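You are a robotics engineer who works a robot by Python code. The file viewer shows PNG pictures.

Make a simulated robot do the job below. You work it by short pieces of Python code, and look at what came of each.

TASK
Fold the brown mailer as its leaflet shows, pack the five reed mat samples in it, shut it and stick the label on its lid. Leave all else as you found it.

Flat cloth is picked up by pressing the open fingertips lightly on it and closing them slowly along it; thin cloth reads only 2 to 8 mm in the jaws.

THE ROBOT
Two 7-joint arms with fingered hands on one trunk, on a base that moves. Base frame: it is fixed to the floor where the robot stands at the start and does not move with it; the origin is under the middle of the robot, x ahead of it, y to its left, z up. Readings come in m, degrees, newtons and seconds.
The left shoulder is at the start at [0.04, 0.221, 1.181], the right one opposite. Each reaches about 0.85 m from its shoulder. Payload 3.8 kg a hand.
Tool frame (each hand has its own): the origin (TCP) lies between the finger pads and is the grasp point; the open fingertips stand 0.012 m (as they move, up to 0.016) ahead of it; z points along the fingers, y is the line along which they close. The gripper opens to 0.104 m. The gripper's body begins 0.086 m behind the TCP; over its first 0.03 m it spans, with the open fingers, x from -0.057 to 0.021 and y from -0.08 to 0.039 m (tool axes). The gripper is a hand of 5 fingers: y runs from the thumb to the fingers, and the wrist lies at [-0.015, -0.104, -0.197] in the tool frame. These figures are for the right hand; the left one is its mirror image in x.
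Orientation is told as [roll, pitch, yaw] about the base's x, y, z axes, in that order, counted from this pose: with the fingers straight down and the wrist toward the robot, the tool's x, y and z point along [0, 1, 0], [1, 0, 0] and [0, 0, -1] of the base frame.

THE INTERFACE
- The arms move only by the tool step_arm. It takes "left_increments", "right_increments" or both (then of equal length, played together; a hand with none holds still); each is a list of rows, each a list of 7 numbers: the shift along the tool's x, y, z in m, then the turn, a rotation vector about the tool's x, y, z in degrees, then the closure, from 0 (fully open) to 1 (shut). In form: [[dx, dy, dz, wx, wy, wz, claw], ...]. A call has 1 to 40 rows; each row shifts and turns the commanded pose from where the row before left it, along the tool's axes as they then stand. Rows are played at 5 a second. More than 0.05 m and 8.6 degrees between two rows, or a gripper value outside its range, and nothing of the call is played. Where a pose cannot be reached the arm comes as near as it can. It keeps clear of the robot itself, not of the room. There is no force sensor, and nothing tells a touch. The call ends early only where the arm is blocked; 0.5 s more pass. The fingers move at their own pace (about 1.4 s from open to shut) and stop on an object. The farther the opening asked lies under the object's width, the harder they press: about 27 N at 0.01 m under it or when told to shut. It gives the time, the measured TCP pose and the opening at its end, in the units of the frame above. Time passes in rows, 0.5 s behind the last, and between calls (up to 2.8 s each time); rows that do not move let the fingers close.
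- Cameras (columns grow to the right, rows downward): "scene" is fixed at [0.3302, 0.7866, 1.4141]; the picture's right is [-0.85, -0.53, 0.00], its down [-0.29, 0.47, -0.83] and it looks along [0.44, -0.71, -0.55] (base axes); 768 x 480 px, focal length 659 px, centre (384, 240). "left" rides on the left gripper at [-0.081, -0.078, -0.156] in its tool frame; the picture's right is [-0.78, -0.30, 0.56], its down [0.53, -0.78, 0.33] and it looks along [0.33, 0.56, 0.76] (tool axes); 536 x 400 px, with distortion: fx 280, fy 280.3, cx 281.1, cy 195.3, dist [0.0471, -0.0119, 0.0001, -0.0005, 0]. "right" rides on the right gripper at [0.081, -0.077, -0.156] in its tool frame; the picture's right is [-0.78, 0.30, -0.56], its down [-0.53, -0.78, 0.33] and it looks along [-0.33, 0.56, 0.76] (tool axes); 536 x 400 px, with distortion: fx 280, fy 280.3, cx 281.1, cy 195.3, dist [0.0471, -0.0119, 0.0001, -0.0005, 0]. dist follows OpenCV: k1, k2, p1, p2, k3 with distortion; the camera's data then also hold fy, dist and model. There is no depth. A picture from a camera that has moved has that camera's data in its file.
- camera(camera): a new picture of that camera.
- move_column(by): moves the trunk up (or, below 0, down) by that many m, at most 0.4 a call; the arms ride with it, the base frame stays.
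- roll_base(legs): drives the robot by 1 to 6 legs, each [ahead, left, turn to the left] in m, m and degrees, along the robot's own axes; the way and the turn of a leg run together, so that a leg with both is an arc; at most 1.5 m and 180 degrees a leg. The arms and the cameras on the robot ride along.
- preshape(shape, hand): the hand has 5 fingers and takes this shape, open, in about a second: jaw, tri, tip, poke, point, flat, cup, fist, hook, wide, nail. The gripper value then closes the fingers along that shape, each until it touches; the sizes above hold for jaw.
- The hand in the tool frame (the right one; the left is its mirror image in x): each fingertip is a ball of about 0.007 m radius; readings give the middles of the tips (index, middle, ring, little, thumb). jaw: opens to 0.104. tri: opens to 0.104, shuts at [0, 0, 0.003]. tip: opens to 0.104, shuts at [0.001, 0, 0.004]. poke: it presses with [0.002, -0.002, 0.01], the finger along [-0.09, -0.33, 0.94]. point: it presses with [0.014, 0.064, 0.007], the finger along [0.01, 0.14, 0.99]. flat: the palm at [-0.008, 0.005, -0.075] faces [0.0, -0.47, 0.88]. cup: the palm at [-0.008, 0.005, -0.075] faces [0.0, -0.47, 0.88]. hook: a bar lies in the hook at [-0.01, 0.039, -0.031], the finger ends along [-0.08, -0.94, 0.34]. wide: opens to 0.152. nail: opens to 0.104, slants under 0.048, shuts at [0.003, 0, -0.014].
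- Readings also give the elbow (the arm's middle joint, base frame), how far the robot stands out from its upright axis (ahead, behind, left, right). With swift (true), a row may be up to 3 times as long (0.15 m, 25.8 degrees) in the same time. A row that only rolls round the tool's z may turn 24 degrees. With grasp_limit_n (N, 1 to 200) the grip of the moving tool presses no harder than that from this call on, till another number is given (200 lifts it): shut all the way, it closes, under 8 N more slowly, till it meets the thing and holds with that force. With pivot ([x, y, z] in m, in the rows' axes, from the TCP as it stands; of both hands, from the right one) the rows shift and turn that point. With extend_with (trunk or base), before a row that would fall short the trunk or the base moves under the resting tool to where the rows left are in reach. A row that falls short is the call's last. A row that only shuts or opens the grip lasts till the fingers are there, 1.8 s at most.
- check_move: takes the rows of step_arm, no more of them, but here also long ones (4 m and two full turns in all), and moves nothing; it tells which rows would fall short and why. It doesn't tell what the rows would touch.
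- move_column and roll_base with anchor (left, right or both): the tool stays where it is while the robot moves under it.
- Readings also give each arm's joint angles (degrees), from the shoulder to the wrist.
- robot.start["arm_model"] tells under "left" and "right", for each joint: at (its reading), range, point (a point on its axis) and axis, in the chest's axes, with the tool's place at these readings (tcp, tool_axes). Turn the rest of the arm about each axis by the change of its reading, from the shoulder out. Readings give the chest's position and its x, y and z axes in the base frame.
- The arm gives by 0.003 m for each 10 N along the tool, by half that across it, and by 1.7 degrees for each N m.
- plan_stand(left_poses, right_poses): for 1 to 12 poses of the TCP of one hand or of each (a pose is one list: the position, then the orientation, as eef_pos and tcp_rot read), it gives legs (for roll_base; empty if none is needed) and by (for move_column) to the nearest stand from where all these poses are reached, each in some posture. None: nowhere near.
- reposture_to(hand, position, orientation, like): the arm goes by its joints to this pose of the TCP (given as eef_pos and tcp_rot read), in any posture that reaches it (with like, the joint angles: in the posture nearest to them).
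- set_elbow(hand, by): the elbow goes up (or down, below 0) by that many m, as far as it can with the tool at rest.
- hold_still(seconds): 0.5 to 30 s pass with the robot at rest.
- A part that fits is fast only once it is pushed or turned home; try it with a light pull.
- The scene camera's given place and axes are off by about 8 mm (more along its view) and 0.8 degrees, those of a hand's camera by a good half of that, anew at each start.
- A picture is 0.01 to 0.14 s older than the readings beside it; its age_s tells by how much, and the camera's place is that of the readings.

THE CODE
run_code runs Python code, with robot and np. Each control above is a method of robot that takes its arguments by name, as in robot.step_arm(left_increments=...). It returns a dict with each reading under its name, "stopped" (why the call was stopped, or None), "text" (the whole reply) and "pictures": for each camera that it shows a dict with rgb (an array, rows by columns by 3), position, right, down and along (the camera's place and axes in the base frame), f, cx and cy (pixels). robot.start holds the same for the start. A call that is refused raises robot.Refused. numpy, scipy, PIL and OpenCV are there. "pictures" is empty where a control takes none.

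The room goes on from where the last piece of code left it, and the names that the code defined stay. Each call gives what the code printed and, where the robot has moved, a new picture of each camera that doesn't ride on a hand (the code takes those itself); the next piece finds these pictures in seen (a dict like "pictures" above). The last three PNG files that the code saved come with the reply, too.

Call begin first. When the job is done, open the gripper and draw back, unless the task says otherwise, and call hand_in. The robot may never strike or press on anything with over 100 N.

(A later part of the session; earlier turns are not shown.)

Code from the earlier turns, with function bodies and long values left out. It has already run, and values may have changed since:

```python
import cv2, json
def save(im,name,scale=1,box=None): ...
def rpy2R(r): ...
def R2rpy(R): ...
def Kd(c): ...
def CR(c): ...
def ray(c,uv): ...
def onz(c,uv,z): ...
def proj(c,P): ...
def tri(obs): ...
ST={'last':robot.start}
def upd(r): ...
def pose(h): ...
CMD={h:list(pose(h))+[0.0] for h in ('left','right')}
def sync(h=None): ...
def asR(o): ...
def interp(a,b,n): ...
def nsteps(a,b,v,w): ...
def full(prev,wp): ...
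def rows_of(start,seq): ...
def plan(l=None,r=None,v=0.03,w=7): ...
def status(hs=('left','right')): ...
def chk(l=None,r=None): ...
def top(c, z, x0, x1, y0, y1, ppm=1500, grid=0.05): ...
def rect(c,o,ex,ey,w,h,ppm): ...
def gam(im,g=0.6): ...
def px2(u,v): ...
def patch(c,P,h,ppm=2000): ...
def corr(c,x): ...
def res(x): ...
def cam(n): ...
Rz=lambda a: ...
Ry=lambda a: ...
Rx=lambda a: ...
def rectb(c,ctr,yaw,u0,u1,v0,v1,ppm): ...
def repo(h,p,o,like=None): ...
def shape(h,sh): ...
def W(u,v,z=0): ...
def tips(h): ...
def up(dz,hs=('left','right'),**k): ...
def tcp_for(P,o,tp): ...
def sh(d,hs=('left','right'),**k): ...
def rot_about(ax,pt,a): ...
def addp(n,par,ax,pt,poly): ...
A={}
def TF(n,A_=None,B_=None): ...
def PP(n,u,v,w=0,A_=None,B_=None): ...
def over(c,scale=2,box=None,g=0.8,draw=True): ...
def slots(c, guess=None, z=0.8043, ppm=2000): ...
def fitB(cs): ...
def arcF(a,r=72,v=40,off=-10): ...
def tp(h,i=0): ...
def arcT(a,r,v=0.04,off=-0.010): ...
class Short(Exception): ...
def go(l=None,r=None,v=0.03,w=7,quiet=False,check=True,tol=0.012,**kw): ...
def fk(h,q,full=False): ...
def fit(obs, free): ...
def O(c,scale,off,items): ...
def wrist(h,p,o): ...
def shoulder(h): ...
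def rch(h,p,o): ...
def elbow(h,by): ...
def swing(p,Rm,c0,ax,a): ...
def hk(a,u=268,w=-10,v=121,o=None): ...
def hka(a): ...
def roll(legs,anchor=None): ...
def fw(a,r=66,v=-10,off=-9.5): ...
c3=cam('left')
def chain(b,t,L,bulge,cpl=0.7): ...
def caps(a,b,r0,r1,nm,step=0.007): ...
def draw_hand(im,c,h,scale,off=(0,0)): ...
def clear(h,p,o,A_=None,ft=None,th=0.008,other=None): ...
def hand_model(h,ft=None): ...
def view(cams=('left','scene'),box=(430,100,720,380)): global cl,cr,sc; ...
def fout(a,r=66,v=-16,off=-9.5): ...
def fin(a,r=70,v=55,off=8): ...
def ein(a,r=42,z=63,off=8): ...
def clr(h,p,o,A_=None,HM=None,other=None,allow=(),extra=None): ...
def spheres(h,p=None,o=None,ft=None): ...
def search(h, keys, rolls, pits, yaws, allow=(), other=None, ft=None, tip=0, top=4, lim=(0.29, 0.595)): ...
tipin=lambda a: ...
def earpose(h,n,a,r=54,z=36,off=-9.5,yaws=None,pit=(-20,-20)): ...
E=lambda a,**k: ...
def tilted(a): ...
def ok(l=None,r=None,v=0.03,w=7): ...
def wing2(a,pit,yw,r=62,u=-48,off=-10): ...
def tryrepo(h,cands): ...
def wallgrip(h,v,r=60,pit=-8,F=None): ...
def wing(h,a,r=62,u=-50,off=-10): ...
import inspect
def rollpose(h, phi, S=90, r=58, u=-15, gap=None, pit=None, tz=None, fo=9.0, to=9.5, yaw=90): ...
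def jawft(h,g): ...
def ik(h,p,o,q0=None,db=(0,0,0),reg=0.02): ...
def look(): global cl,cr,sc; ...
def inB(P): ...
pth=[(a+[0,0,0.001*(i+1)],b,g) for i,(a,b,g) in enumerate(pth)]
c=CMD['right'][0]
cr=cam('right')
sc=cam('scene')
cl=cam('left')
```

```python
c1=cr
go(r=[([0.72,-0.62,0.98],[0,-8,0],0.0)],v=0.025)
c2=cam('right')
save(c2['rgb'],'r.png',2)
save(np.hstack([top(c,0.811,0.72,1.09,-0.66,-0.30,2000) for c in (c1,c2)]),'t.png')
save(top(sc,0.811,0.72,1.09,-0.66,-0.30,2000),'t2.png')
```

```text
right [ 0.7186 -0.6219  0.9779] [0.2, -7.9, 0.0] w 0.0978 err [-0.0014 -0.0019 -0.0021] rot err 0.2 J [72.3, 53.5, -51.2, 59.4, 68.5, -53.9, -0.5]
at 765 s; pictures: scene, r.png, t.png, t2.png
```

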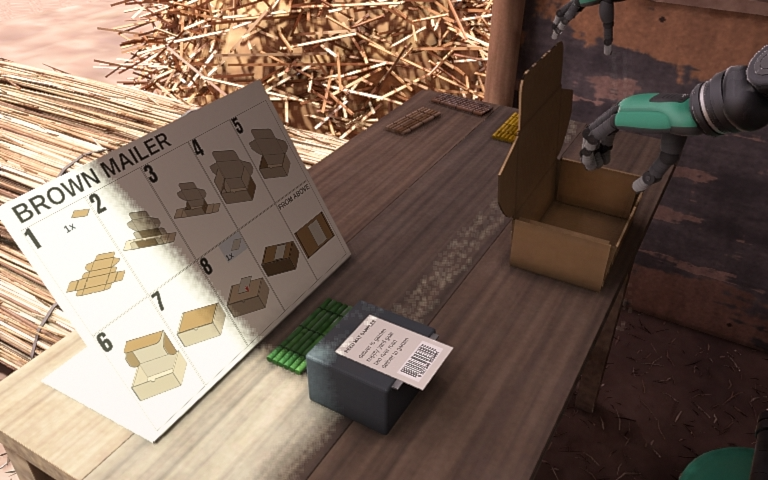

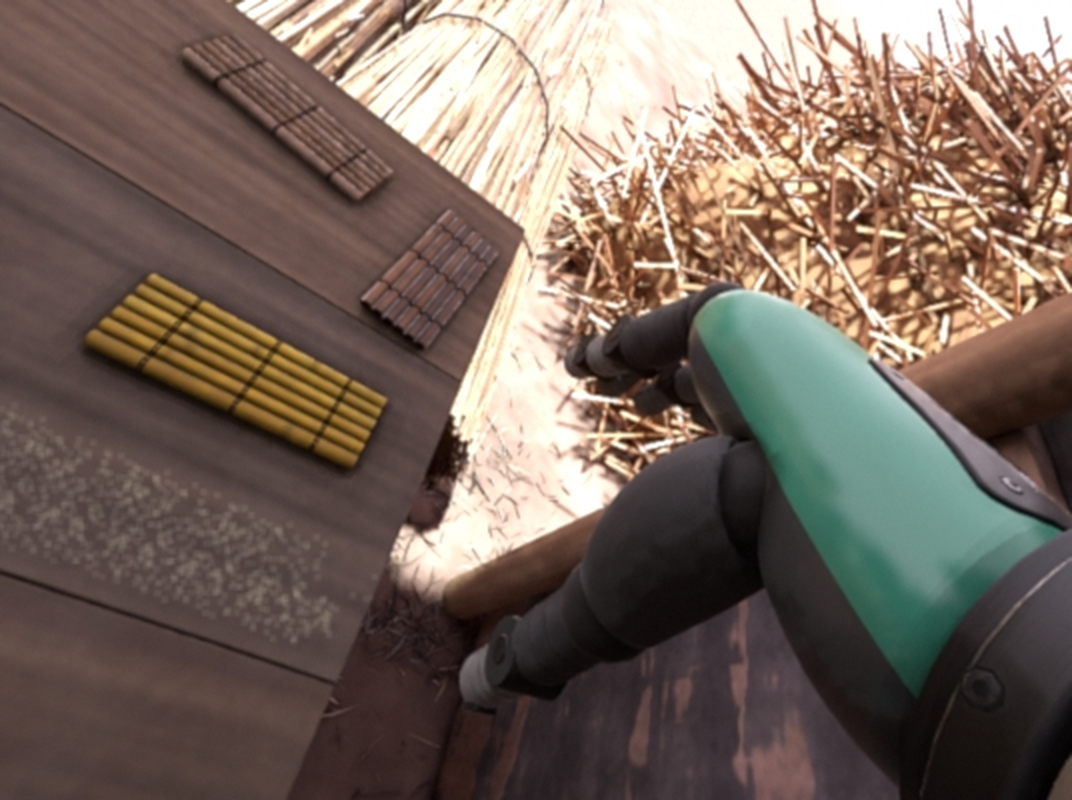

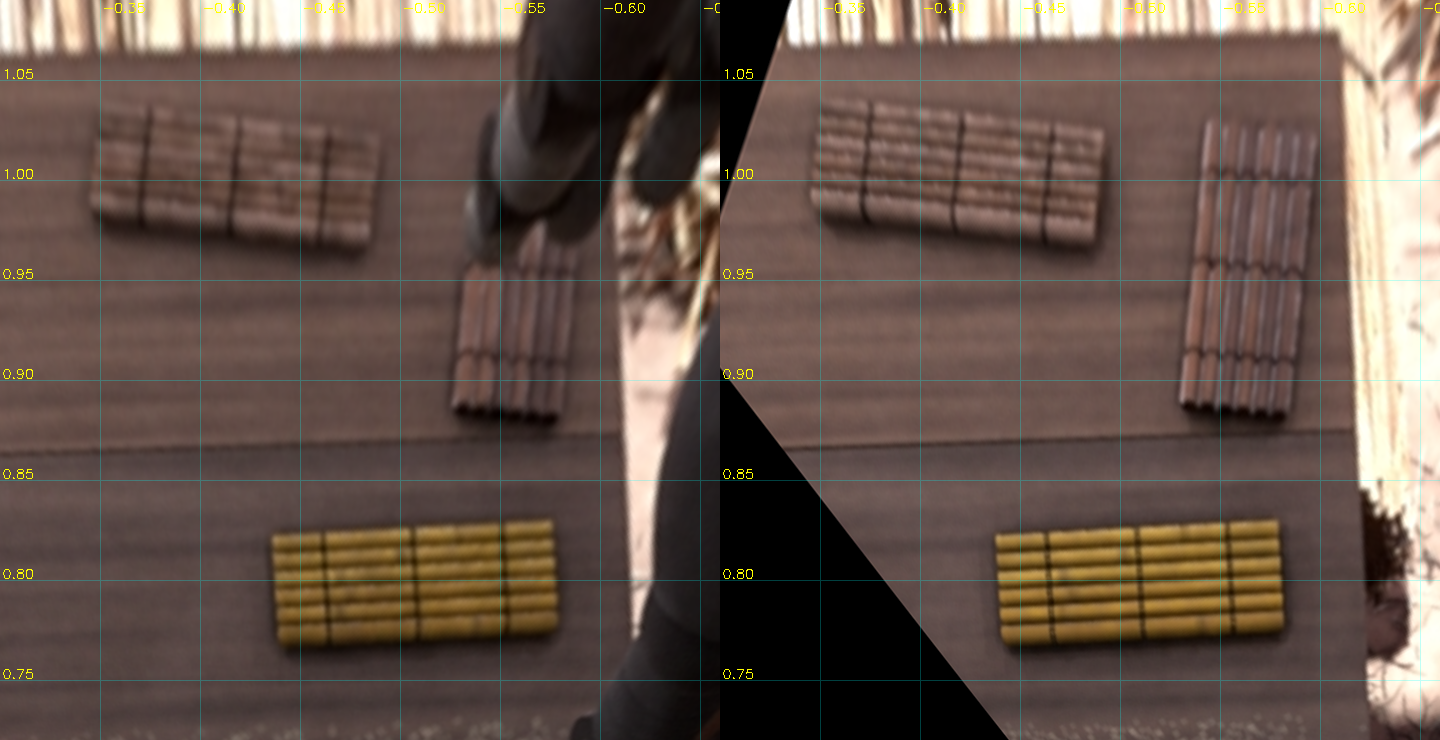

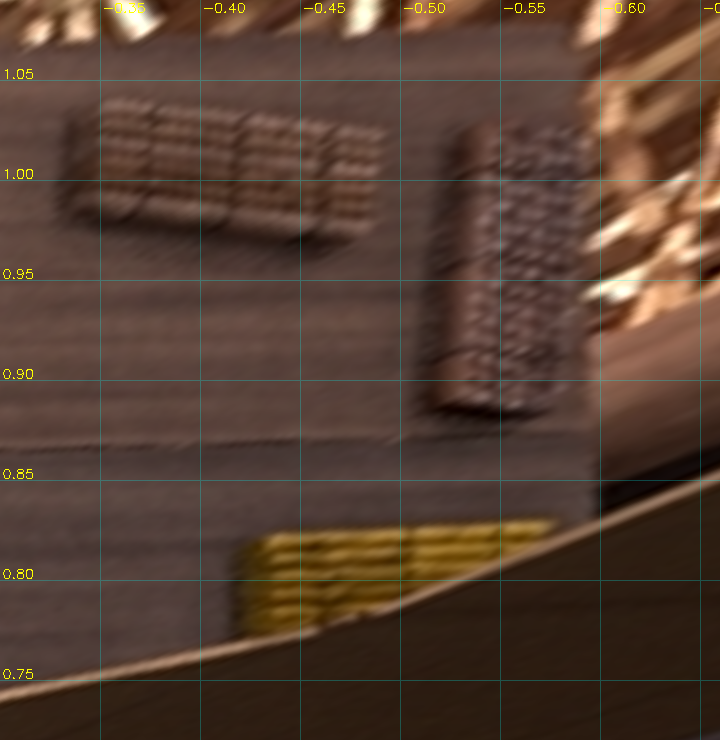

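```python
def ps(l=None,r=None):
    kw={}
    if l: kw['left_poses']=[[float(x) for x in list(p)+list(o)] for p,o in l]
    if r: kw['right_poses']=[[float(x) for x in list(p)+list(o)] for p,o in r]
    print(robot.plan_stand(**kw)['text'].replace('\n',' '))
ps(r=[([0.799,-0.509,0.813],[0,0,3])])
ps(r=[([1.005,-0.419,0.813],[0,0,-6])])
ps(r=[([1.005,-0.419,0.813],[0,-10,-6])])
ps(r=[([0.91,-0.56,0.813],[0,0,84.5])])
ps(l=[([0.91,-0.56,0.813],[0,0,-95.5])])
ps(r=[([0.91,-0.56,0.813],[20,0,84.5])])
print(robot.start['text'][:2500])
print(robot.check_move(right_increments=rows_of(CMD['right'],[[np.array([1.005,-0.419,0.813]),asR([0,0,-6]),0.0]]))['text'])
```

```text
legs: [[0.075, 0.0, 0.0]] by: -0.2
legs: [[0.225, -0.075, 0.0], [0.0, 0.0, 30.0]] by: -0.1
legs: [[0.225, -0.15, 0.0]] by: -0.2
legs: [[0.225, -0.15, 0.0], [0.0, 0.0, 30.0]] by: -0.1
legs: [[0.225, -0.075, 0.0], [0.0, 0.0, -60.0]] by: -0.1
legs: [[0.225, -0.15, 0.0], [0.0, 0.0, 30.0]] by: -0.1
time_s: 0.0
left_eef_pos: [0.4783, 0.0832, 0.9552]
left_tcp_rot: [-0.1, 0.1, 0.0]
left_grip_width: 0.1036
left_shape: jaw
left_fingertips: [[-0.0059, 0.0578, 0.0027], [0.0114, 0.0589, 0.0041], [0.0272, 0.0606, 0.0004], [0.0432, 0.0564, -0.0193], [0.0001, -0.0584, 0.0013]]
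left_joint angles: [29.7, 5.4, -25.1, 121.3, -0.9, -107.0, 25.4]
left_elbow: [0.1795, 0.2347, 0.9221]
right_eef_pos: [0.3887, -0.2626, 0.9965]
right_tcp_rot: [0.1, 0.0, 0.1]
right_grip_width: 0.1036
right_shape: jaw
right_fingertips: [[0.006, 0.0585, 0.0029], [-0.0109, 0.0588, 0.0041], [-0.0276, 0.0589, 0.0004], [-0.0435, 0.0567, -0.0187], [0.0005, -0.058, 0.0012]]
right_joint angles: [39.0, 95.5, -30.5, 143.8, 64.1, -65.8, 58.2]
right_elbow: [0.0553, -0.5104, 1.2074]
trunk travel left (down, up): [-0.257, 0.2]
robot x, y, heading: [-0.0011, -0.002, 0.2]
stands out: [0.555, 0.316, 0.302, 0.583]
chest position: [0.0006, -0.0015, 1.1847]
chest axes: [[0.9944, 0.0, -0.1059], [0.0, 1.0, 0.0001], [0.1059, -0.0001, 0.9944]]
right hand would fall short: row 1 (row 1: the arm is stretched; short by 0.287 m and 7.0 degrees; no clear posture reaches the last pose from here; it does with the base 0.2 m ahead and 0.0 to the left and the trunk moved by -0.15; with extend_with the robot looks for a place from which the rows are in reach)
right fingertips at the last pose, as now bent (base frame): [[1.061, -0.42, 0.809], [1.061, -0.437, 0.808], [1.059, -0.454, 0.812], [1.053, -0.469, 0.83], [0.945, -0.414, 0.81]]
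at 769 s; pictures: scene
```

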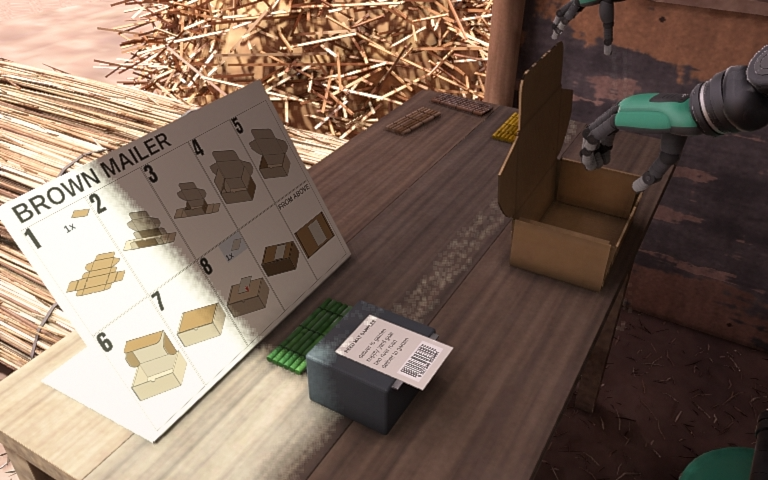

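```python
go(l=[([0.46,0.17,1.05],[0,-25,-15],None)],r=[([0.50,-0.62,1.0],[0,-10,15],None),([0.36,-0.66,0.92],[0,-10,25],None),([0.33,-0.66,0.80],[0,-12,25],None)][0:1],v=0.03)
go(r=[([0.36,-0.66,0.92],[0,-10,25],None),([0.33,-0.66,0.78],[0,-12,25],None)],v=0.03)
c3=cam('right');save(gam(c3['rgb'],0.7),'r.png',2)
save(gam(top(c3,0.0,-0.1,1.3,-1.2,0.5,600,0.1),0.6),'t.png')
```

```text
Traceback (most recent call last):
  File "code118", line 1, in <module>
    go(l=[([0.46,0.17,1.05],[0,-25,-15],None)],r=[([0.50,-0.62,1.0],[0,-10,15],None),([0.36,-0.66,0.92],[0,-10,25],None),([0.33,-0.66,0.80],[0,-12,25],None)][0:1],v=0.03)
    ~~^^^^^^^^^^^^^^^^^^^^^^^^^^^^^^^^^^^^^^^^^^^^^^^^^^^^^^^^^^^^^^^^^^^^^^^^^^^^^^^^^^^^^^^^^^^^^^^^^^^^^^^^^^^^^^^^^^^^^^^^^^^^^^^^^^^^^^^^^^^^^^^^^^^^^^^^^^^^^^^^^^^^
  File "code22", line 9, in go
    if 'every row is in reach' not in t: raise Short(t[:900])
                                         ^^^^^^^^^^^^^^^^^^^^
Short: left hand would fall short: row 2 (row 2: joint 4 at its end (1 is at the shoulder); short by 0.022 m and 1.0 degrees; another posture of the arm reaches the last pose; with extend_with the robot looks for a place from which the rows are in reach)
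left fingertips at the last pose, as now bent (base frame): [[0.484, 0.158, 1.056], [0.489, 0.174, 1.057], [0.492, 0.19, 1.061], [0.493, 0.205, 1.072], [0.436, 0.177, 1.034]]
right fingertips at the last pose, as now bent (base frame): [[0.551, -0.6, 1.004], [0.557, -0.616, 1.003], [0.561, -0.633, 1.007], [0.558, -0.649, 1.024], [0.442, -0.636, 0.984]]
at 771 s; pictures: scene
```

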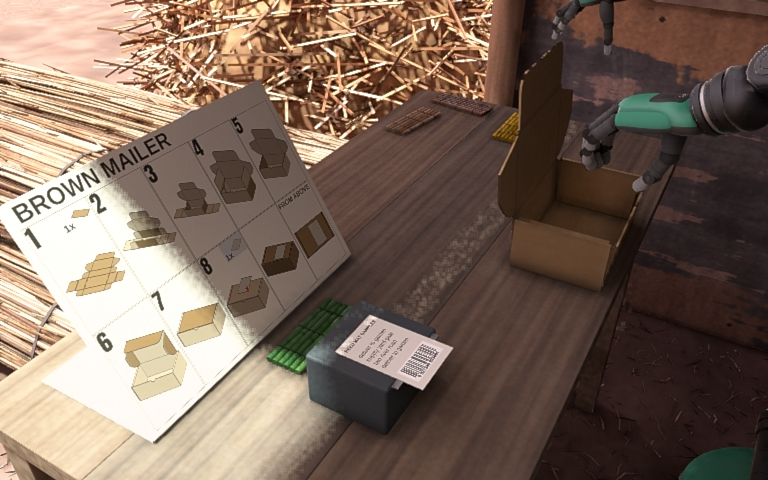

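```python
go(l=[([0.52,0.08,1.03],[0,-15,-12],None),([0.50,0.28,1.05],[0,-15,0],None)],r=[([0.60,-0.62,1.0],[0,-10,5],None),([0.50,-0.62,1.0],[0,-10,10],None)],v=0.03)
go(r=[([0.36,-0.66,0.92],[0,-10,10],None),([0.33,-0.66,0.78],[0,-12,10],None)],v=0.03)
c3=cam('right');save(gam(c3['rgb'],0.7),'r.png',2)
save(gam(top(c3,0.0,-0.1,1.3,-1.2,0.5,600,0.1),0.6),'t.png')
c4=cam('left');save(c4['rgb'],'l.png',2)
```

```text
left [0.5003 0.2816 1.049 ] [0.0, -14.9, -0.1] w 0.0412 err [ 0.0003  0.0016 -0.001 ] rot err 0.1 J [34.7, 120.2, -39.3, 119.6, 90.7, -21.1, 23.8]
right [ 0.4966 -0.6213  0.9968] [0.5, -10.4, 9.7] w 0.0978 err [-0.0034 -0.0013 -0.0032] rot err 0.7 J [54.1, 107.5, -57.4, 112.0, 102.0, -31.1, -4.8]
right [ 0.3282 -0.6591  0.7775] [0.2, -12.3, 9.9] w 0.0978 err [-0.0018  0.0009 -0.0025] rot err 0.4 J [103.1, 125.3, -134.6, 109.9, 130.2, -15.2, -70.6]
at 782 s; pictures: scene, r.png, t.png, l.png
```

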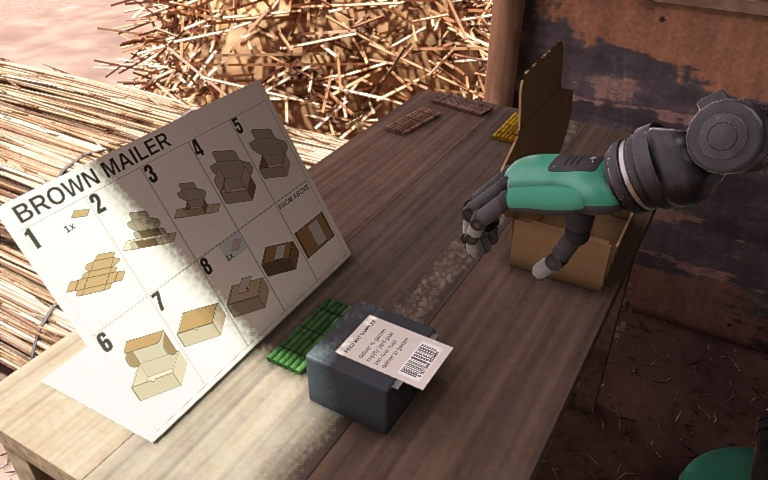

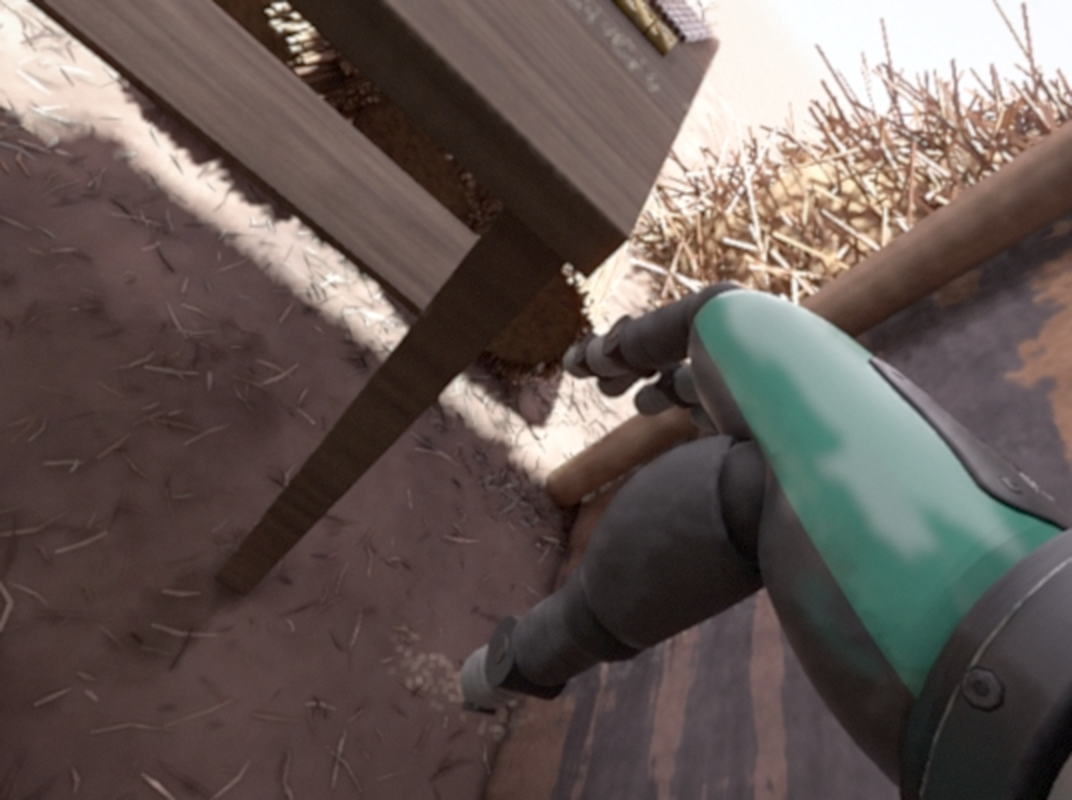

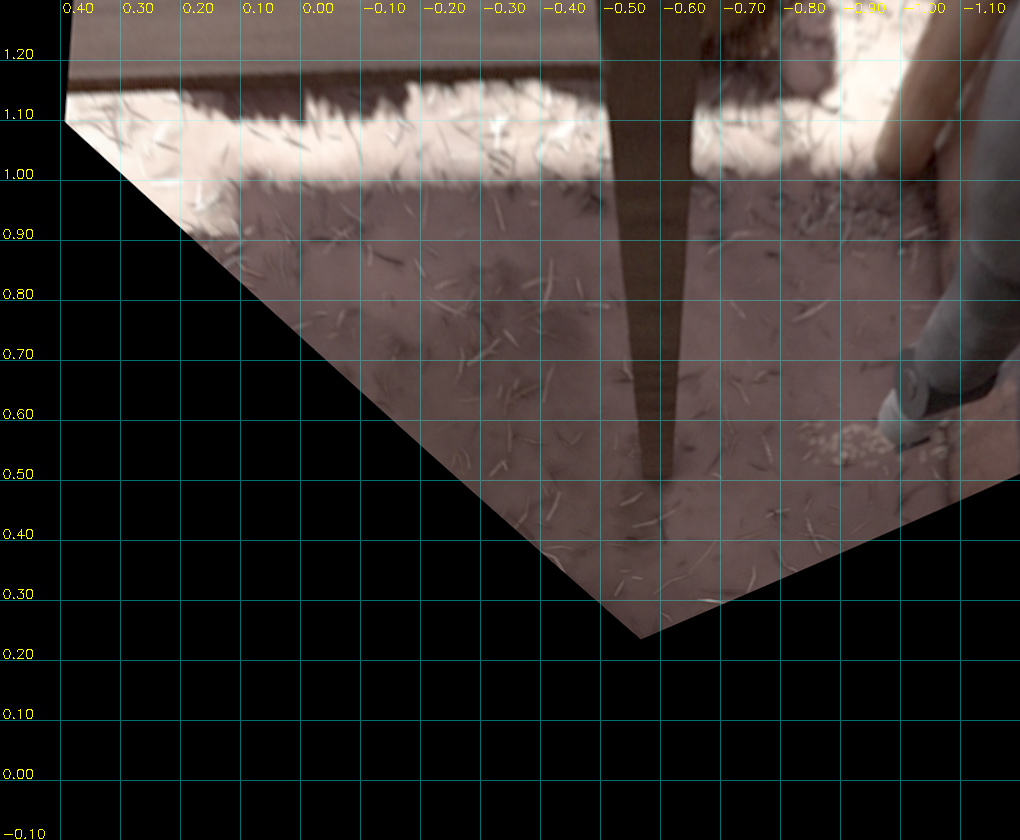

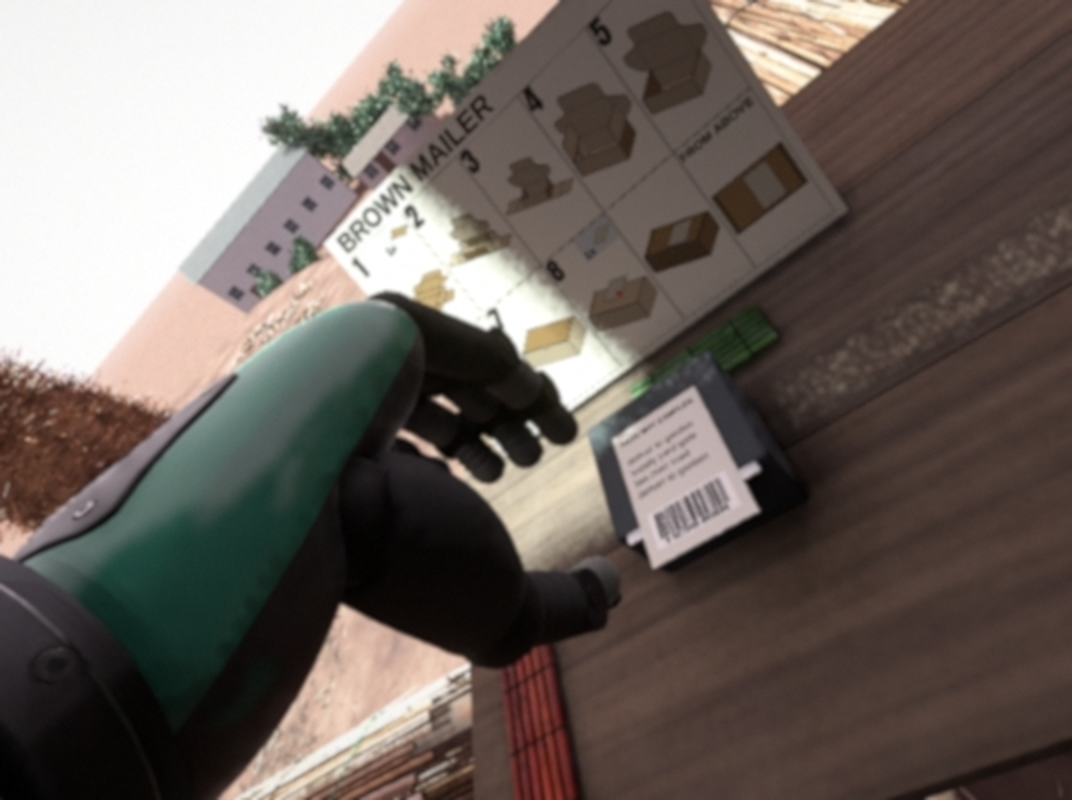

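```python
go(r=[([0.35,-0.62,0.92],[0,-15,30],0.5),([0.36,-0.52,0.93],[0,-25,80],None)],v=0.03)
r_=upd(robot.move_column(by=-0.15,anchor='both'));sync();status()
print(r_['stopped'],r_['stands out'],r_['trunk travel left (down, up)'],r_['chest position'],r_['chest axes'],shoulder('right'))
for ya in (150,140,130,120,110):
    w=[([0.34,-0.50,0.90],[0,-30,ya],None)]
    if ok(r=w): print(ya);go(r=w);break
c3=cam('right');save(gam(c3['rgb'],0.7),'r.png',2)
```

```text
right [ 0.3585 -0.5204  0.9272] [0.0, -25.2, 79.9] w 0.0522 err [-0.0015 -0.0004 -0.0028] rot err 0.2 J [106.9, 106.1, -118.0, 105.0, 147.4, -72.9, -99.8]
left [0.4993 0.2805 1.0503] [0.1, -15.0, -0.2] w 0.0412 err [0. 0. 0.] rot err 0.0 J [63.9, 130.4, -29.0, 115.9, 121.9, -45.7, 3.7]
right [ 0.3577 -0.5212  0.9281] [0.0, -25.2, 79.8] w 0.0522 err [0. 0. 0.] rot err 0.0 J [118.3, 119.1, -87.3, 116.6, 151.8, -88.9, -75.3]
None [0.519, 0.366, 0.519, 0.586] [-0.107, 0.35] [0.0962, -0.1648, 1.0223] [[0.95, 0.0022, -0.3122], [-0.0023, 1.0, 0.0], [0.3122, 0.0007, 0.95]] [ 0.1345 -0.3857  1.0099]
150
right [ 0.3422 -0.4989  0.9001] [0.1, -30.0, 147.6] w 0.0522 err [0.0022 0.0011 0.0001] rot err 2.4 J [1.2, 117.2, 1.9, 105.4, 161.4, -115.2, -130.1]
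at 794 s; pictures: scene, r.png
```

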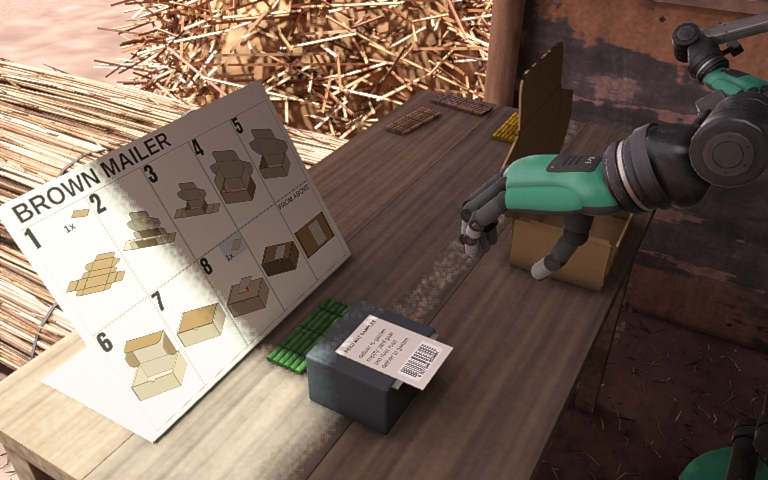

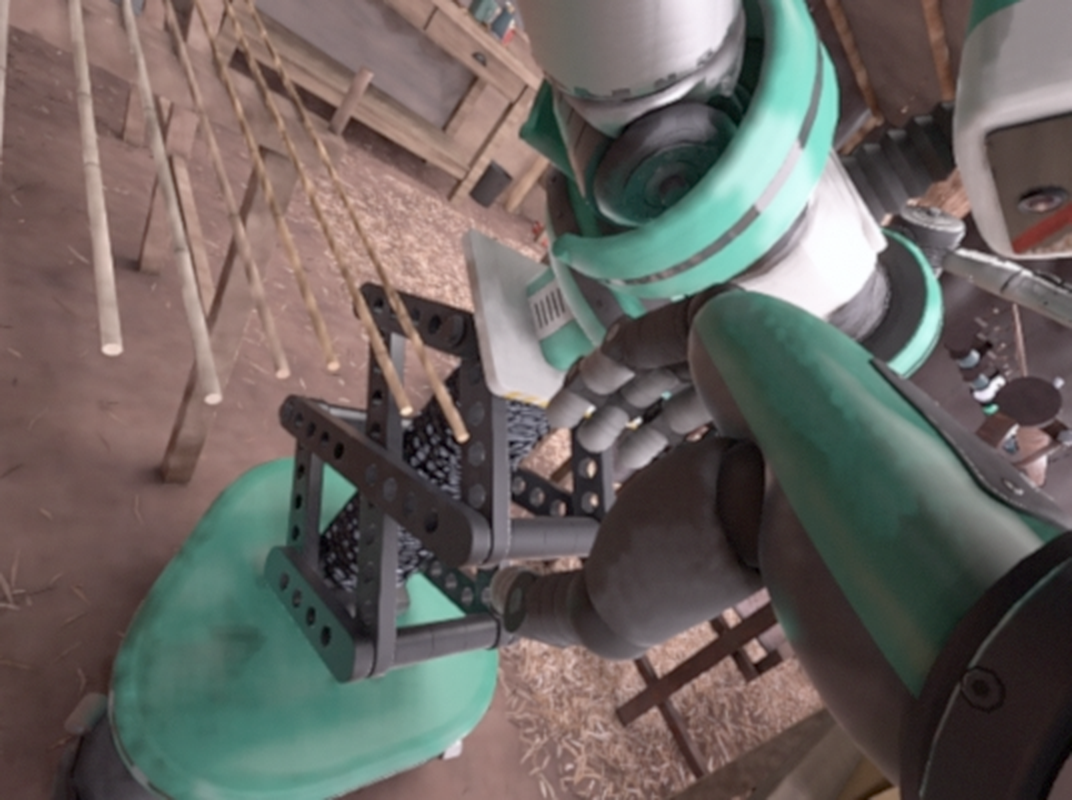

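```python
sync('right')
go(r=[([0.34,-0.60,0.88],[0,-28,125],None)])
c5=cam('right');save(gam(c5['rgb'],0.7),'r.png',2)
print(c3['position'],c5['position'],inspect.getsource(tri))
```

```text
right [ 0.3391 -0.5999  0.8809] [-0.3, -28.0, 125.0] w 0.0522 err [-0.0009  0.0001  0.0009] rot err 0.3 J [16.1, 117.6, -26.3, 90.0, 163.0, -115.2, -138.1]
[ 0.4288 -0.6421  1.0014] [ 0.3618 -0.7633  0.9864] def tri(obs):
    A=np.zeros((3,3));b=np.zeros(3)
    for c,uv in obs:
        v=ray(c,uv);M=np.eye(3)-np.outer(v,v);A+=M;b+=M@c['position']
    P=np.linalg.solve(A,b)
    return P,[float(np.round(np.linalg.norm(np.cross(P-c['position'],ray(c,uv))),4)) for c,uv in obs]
at 796 s; pictures: scene, r.png
```

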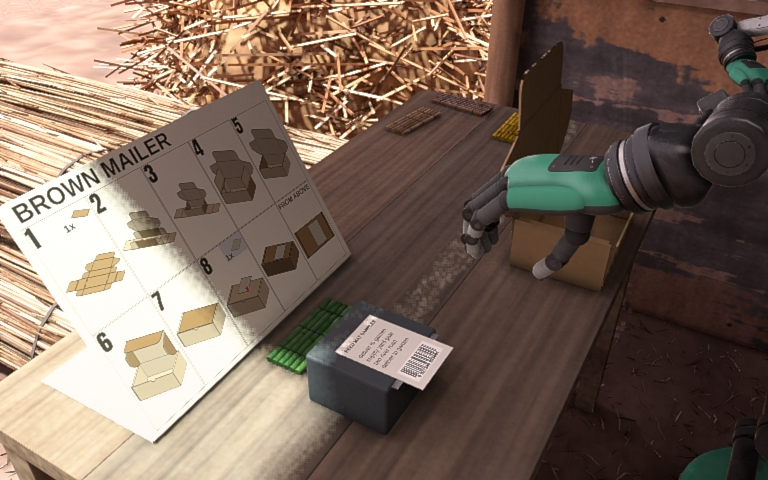

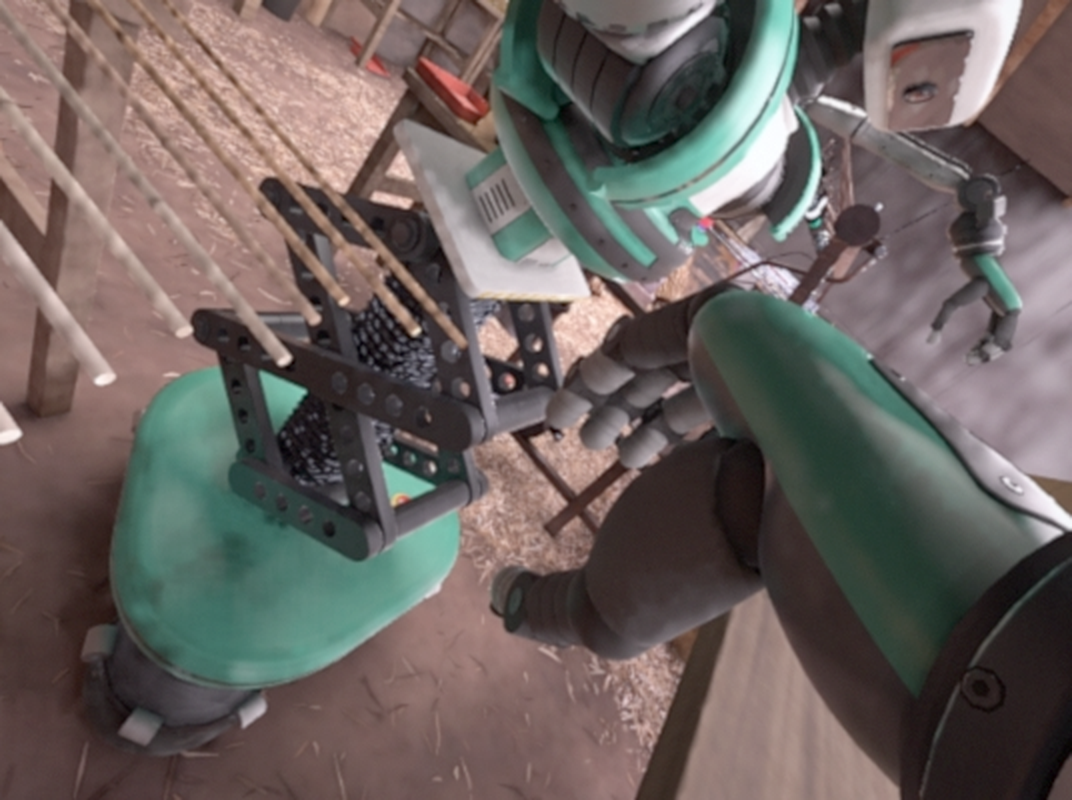

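```python
def t2(a,b): 
    P,e=tri([(c3,np.array(a)/2),(c5,np.array(b)/2)]);return P.round(3),e
for n,a,b in [('cane1',(461,437),(462,345)),('cane2',(405,412),(415,332)),('cane3',(333,368),(343,303)),('cane4',(283,374),(313,322)),('cane5',(212,400),(285,360)),('cane6',(112,351),(184,332)),
  ('bar upper',(470,545),(463,432)),('bar lower',(352,668),(362,545)),('plate front right',(492,392),(468,293)),('plate rear right',(468,233),(397,126)),('trestle foot',(178,478),(50,410))]:
    print(n,*t2(a,b))
print(ST['last']['right_elbow'],ST['last']['left_elbow'])
save(top(c5,0.25,-0.5,0.6,-0.8,0.4,700,0.1),'t.png')
```

```text
cane1 [ 0.16  -0.347  0.746] [0.0005, 0.0005]
cane2 [ 0.143 -0.396  0.748] [0.0006, 0.0006]
cane3 [ 0.108 -0.447  0.747] [0.0001, 0.0001]
cane4 [ 0.128 -0.486  0.747] [0.0006, 0.0006]
cane5 [ 0.165 -0.532  0.75 ] [0.0007, 0.0007]
cane6 [ 0.138 -0.576  0.749] [0.0004, 0.0004]
bar upper [ 0.186 -0.264  0.629] [0.0001, 0.0001]
bar lower [ 0.189 -0.27   0.405] [0.0027, 0.0027]
plate front right [ 0.104 -0.295  0.759] [0.0016, 0.0016]
plate rear right [-0.08  -0.289  0.82 ] [0.0009, 0.0009]
trestle foot [-0.423 -0.266 -0.038] [0.0, 0.0]
[0.1676, -0.6509, 1.1324] [0.0242, 0.2873, 1.1543]
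at 796 s; pictures: t.png
```

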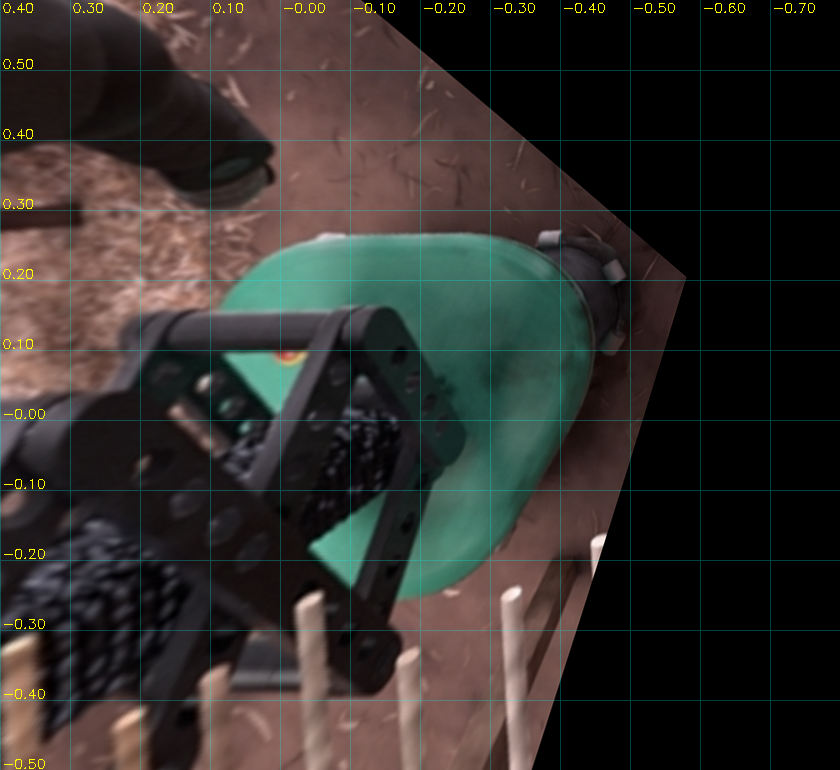

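```python
go(r=[([0.42,-0.58,0.96],[0,-22,90],None),([0.58,-0.53,0.96],[0,-12,30],0.2),([0.66,-0.51,0.95],[0,-8,5],0.2)],v=0.03)
print(ST['last']['right_elbow'])
for db in [(0.12,0,0),(0.17,0,0),(0.19,0,0)]:
    print(db)
    for nm,p,o in [('Y',[0.799,-0.509,0.813],[0,0,3]),('A',[1.005,-0.419,0.813],[0,0,-6]),('A',[1.005,-0.419,0.813],[0,-5,-6]),('Bw',[0.957,-0.564,0.805],[0,0,-5.5]),('B',[0.915,-0.56,0.813],[0,0,84.5]),('B',[0.915,-0.56,0.813],[20,0,84.5]),('B',[0.915,-0.56,0.813],[20,0,60])]:
        q,e,mg=ik('right',p,o,[80,40,-60,50,60,-50,0],db);print('  ',nm,o,q.round(0),round(e,1),round(mg),rch('right',np.array(p)-db,o), wrist('right',p,o).round(3))
```

```text
right [ 0.6585 -0.5109  0.9513] [0.2, -8.1, 5.0] w 0.0852 err [-0.0015 -0.0009  0.0013] rot err 0.2 J [4.4, 133.0, 8.4, 101.3, 117.1, -30.8, 18.2]
[0.2111, -0.5983, 1.1995]
(0.12, 0, 0)
   Y [0, 0, 3] [ 87.  67. -63.  95.  67. -64.  25.] 0.0 49 0.463 [ 0.696 -0.529  1.01 ]
   A [0, 0, -6] [106.   9. -66.  11.  60. -53.  10.] 16.2 9 0.646 [ 0.9   -0.423  1.01 ]
   A [0, -5, -6] [105.   9. -66.  11.  59. -49.  10.] 4.6 9 0.629 [ 0.883 -0.421  1.   ]
   Bw [0, 0, -5.5] [102.  22. -42.  13.  49. -57.  -9.] 1.0 11 0.624 [ 0.852 -0.569  1.002]
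   B [0, 0, 84.5] [ 108.   29.  -80.   11.  116.  -90. -101.] 63.6 9 0.721 [ 0.92  -0.665  1.01 ]
   B [20, 0, 84.5] [ 106.   27.  -68.   11.  103. -100.  -89.] 108.2 9 0.785 [ 0.986 -0.672  0.993]
   B [20, 0, 60] [105.  30. -61.  11. 103. -90. -70.] 78.9 9 0.744 [ 0.933 -0.691  0.993]
(0.17, 0, 0)
   Y [0, 0, 3] [ 81.  76. -59. 107.  68. -63.  30.] 0.0 37 0.416 [ 0.696 -0.529  1.01 ]
   A [0, 0, -6] [ 98.  25. -64.  45.  54. -64.  24.] 0.0 43 0.596 [ 0.9   -0.423  1.01 ]
   A [0, -5, -6] [ 95.  30. -63.  54.  49. -62.  30.] 0.0 52 0.579 [ 0.883 -0.421  1.   ]
   Bw [0, 0, -5.5] [ 92.  45. -60.  55.  62. -62.  13.] 0.0 53 0.577 [ 0.852 -0.569  1.002]
   B [0, 0, 84.5] [ 108.   30.  -81.   11.  117.  -95. -101.] 34.2 9 0.676 [ 0.92  -0.665  1.01 ]
   B [20, 0, 84.5] [ 106.   29.  -72.   11.  106. -105.  -90.] 78.3 9 0.739 [ 0.986 -0.672  0.993]
   B [20, 0, 60] [104.  32. -64.  11. 105. -95. -71.] 49.9 9 0.699 [ 0.933 -0.691  0.993]
(0.19, 0, 0)
   Y [0, 0, 3] [ 77.  80. -56. 112.  68. -62.  31.] 0.0 32 0.397 [ 0.696 -0.529  1.01 ]
   A [0, 0, -6] [ 97.  31. -67.  56.  55. -66.  30.] 0.0 49 0.576 [ 0.9   -0.423  1.01 ]
   A [0, -5, -6] [ 94.  35. -65.  63.  49. -63.  34.] 0.0 52 0.559 [ 0.883 -0.421  1.   ]
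   Bw [0, 0, -5.5] [ 91.  51. -61.  64.  63. -63.  17.] 0.0 52 0.558 [ 0.852 -0.569  1.002]
   B [0, 0, 84.5] [ 108.   31.  -81.   11.  117.  -96. -102.] 22.5 9 0.657 [ 0.92  -0.665  1.01 ]
   B [20, 0, 84.5] [ 106.   30.  -75.   11.  109. -106.  -90.] 66.3 9 0.721 [ 0.986 -0.672  0.993]
   B [20, 0, 60] [104.  32. -63.  11. 105. -97. -71.] 38.3 9 0.681 [ 0.933 -0.691  0.993]
at 800 s; pictures: scene
```

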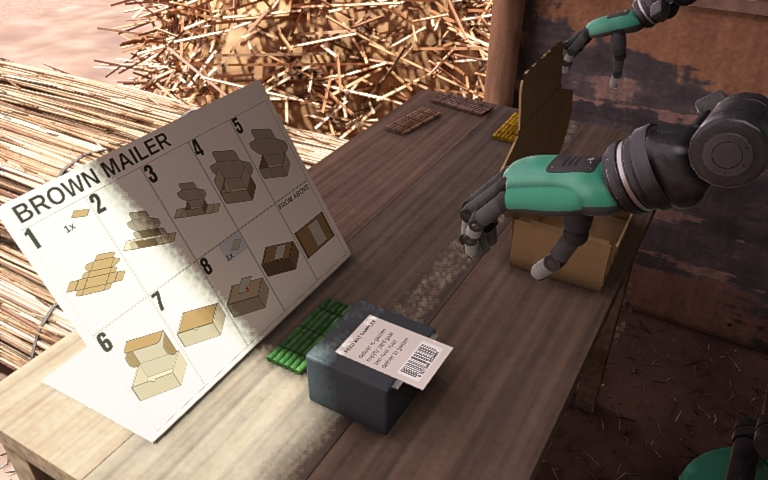

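```python
def drawS(c,cen,yaw,z=0.811,scale=1.75,L=0.14,Wd=0.054,im=None,h=None):
    im=cv2.resize(c['rgb'],None,fx=scale,fy=scale,interpolation=cv2.INTER_CUBIC) if im is None else im
    Q=np.array([[a*Wd/2,b*L/2,0] for a,b in((-1,-1),(1,-1),(1,1),(-1,1))])@Rz(yaw).T+[cen[0],cen[1],z]
    uv=(proj(c,Q)+0.5)*scale-0.5
    cv2.polylines(im,[(uv*8).astype(np.int32)],True,(0,255,255),1,cv2.LINE_AA,3)
    if h:
        for t in tips(h):
            q=(proj(c,t)+0.5)*scale-0.5;cv2.circle(im,tuple(int(a) for a in np.ravel(q)),3,(255,0,0),-1)
    return im
Y=np.array([0.799,-0.509]);yy=2.9
off=Rz(yy)@np.array([0,0.004,0])
go(r=[([Y[0]+off[0],Y[1]+off[1],0.86],[0,0,yy],0.23)],v=0.03)
cr=cam('right');save(drawS(cr,Y,yy,h='right'),'r.png')
save(top(cr,0.811,0.72,0.88,-0.61,-0.41,4000,0.01),'t.png')
print(tips('right').round(4),ST['last']['right_elbow'])
```

```text
right [ 0.7977 -0.5045  0.8613] [0.0, -0.2, 2.8] w 0.0802 err [-0.0011  0.0005  0.0013] rot err 0.2 J [-44.5, 144.3, 41.8, 55.3, 122.8, -42.2, 5.8]
[[ 0.8447 -0.4963  0.8574]
 [ 0.8447 -0.5135  0.8569]
 [ 0.8473 -0.5283  0.86  ]
 [ 0.8477 -0.5449  0.8763]
 [ 0.7487 -0.5062  0.8589]] [0.3669, -0.5406, 1.1033]
at 802 s; pictures: scene, r.png, t.png
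```

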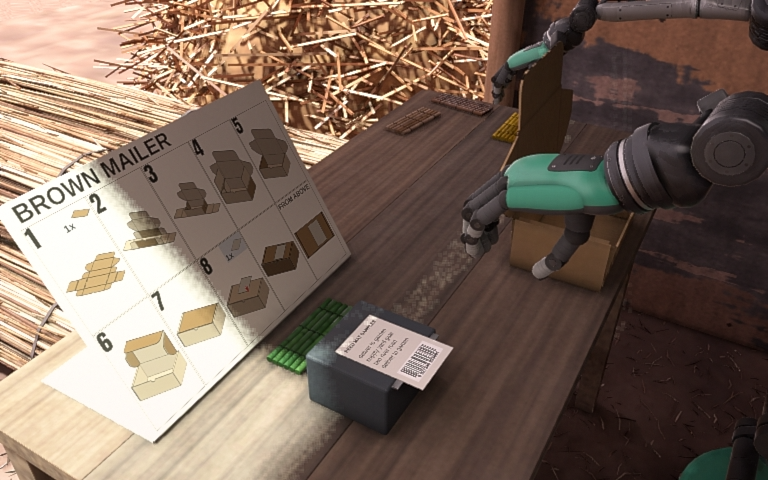

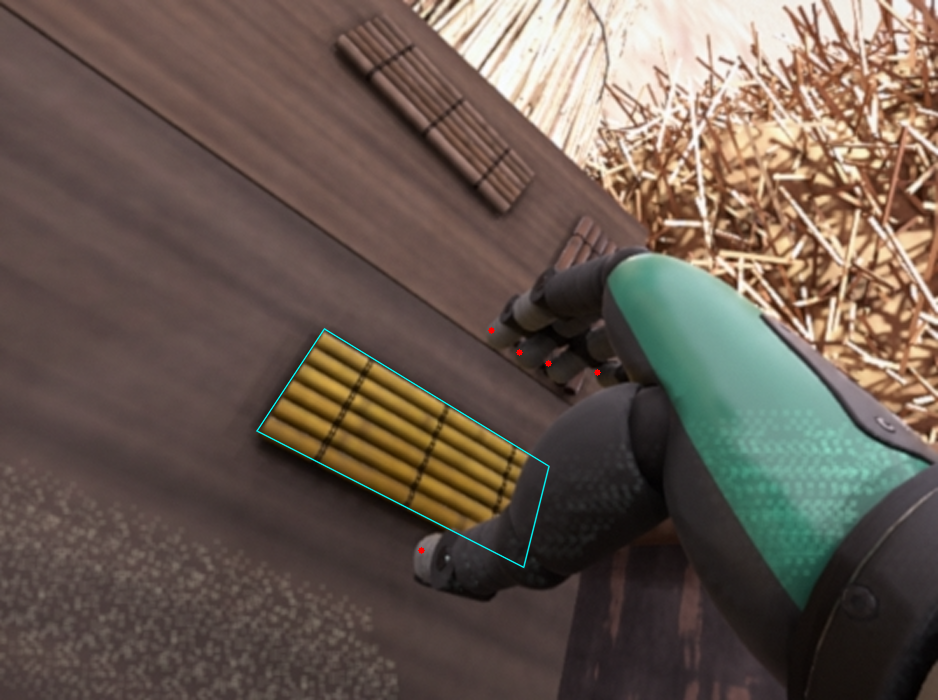

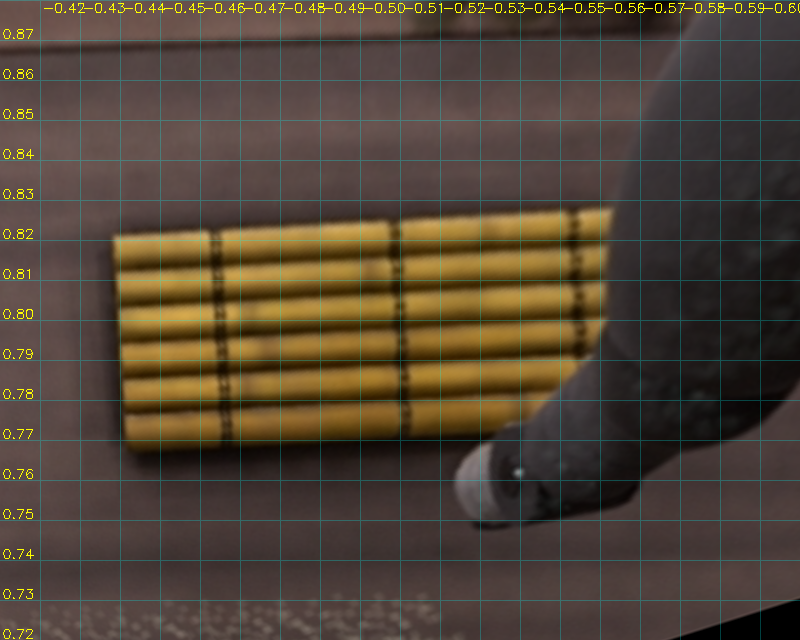

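```python
elbow('right',-0.12); print(ST['last']['right_elbow']); status(['right'])
```

```text
None [0.3676, -0.5638, 1.0332]
right [ 0.7983 -0.5053  0.8608] [0.0, -0.2, 2.8] w 0.0802 err [-0.0005 -0.0003  0.0008] rot err 0.2 J [-65.2, 136.6, 86.9, 55.4, 86.4, -57.2, 11.1]
[0.3676, -0.5638, 1.0332]
right [ 0.7983 -0.5053  0.8608] [0.0, -0.2, 2.8] w 0.0802 err [-0.0005 -0.0003  0.0008] rot err 0.2 J [-65.2, 136.6, 86.9, 55.4, 86.4, -57.2, 11.1]
at 803 s; pictures: scene
```

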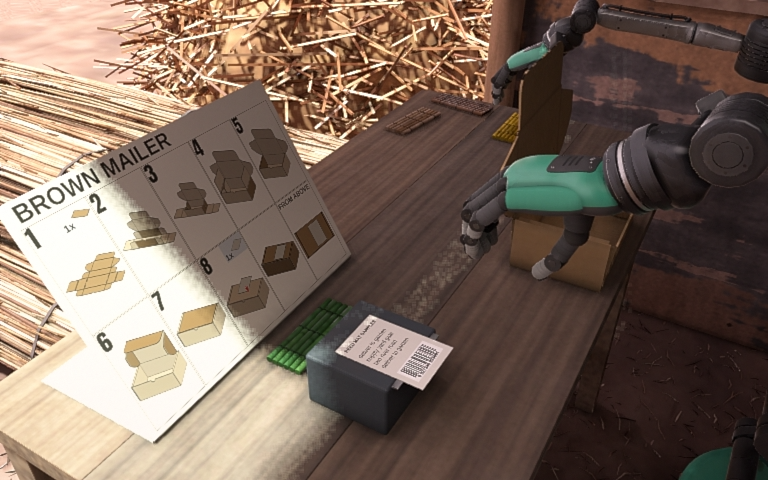

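```python
def J(h): return np.array(ST['last'][h+'_joint angles'])
def jpath(h,q1,n=9):
    q0=J(h)
    for t in np.linspace(0,1,n):
        p,R_,pts=fk(h,q0*(1-t)+np.array(q1)*t,True);print(round(t,2),'tcp',p.round(2),'elbow',pts[3].round(2),'wrist',pts[5].round(2))
go(r=[([0.76,-0.52,0.95],None,None),([0.60,-0.64,0.98],[0,-12,10],None)],v=0.03)
q,e,mg=ik('right',[0.60,-0.64,0.98],[0,-12,10],[80,75,-60,100,70,-50,20],reg=0.001);print(q.round(0),e,mg)
jpath('right',q)
```

```text
right [ 0.5992 -0.6411  0.9817] [-0.2, -12.0, 10.1] w 0.0802 err [-0.0008 -0.0011  0.0017] rot err 0.2 J [-37.6, 88.9, 79.8, 95.8, 95.6, -64.8, -4.8]
[ 79.  91. -38.  96.  97. -63.  -5.] 0.0002241325103284395 48.25581696344631
0.0 tcp [ 0.6  -0.64  0.98] elbow [ 0.16 -0.68  1.02] wrist [ 0.46 -0.68  1.15]
0.12 tcp [ 0.6  -0.64  0.98] elbow [ 0.16 -0.68  1.02] wrist [ 0.46 -0.68  1.15]
0.25 tcp [ 0.6  -0.63  0.98] elbow [ 0.16 -0.68  1.02] wrist [ 0.46 -0.68  1.15]
0.38 tcp [ 0.6  -0.63  0.98] elbow [ 0.16 -0.68  1.02] wrist [ 0.47 -0.67  1.15]
0.5 tcp [ 0.6  -0.63  0.98] elbow [ 0.16 -0.68  1.02] wrist [ 0.47 -0.67  1.15]
0.62 tcp [ 0.6  -0.63  0.98] elbow [ 0.16 -0.68  1.02] wrist [ 0.47 -0.67  1.15]
0.75 tcp [ 0.6  -0.63  0.98] elbow [ 0.16 -0.68  1.03] wrist [ 0.47 -0.67  1.15]
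0.88 tcp [ 0.6  -0.64  0.98] elbow [ 0.16 -0.68  1.03] wrist [ 0.46 -0.68  1.15]
1.0 tcp [ 0.6  -0.64  0.98] elbow [ 0.16 -0.68  1.03] wrist [ 0.46 -0.68  1.15]
at 806 s; pictures: scene
```

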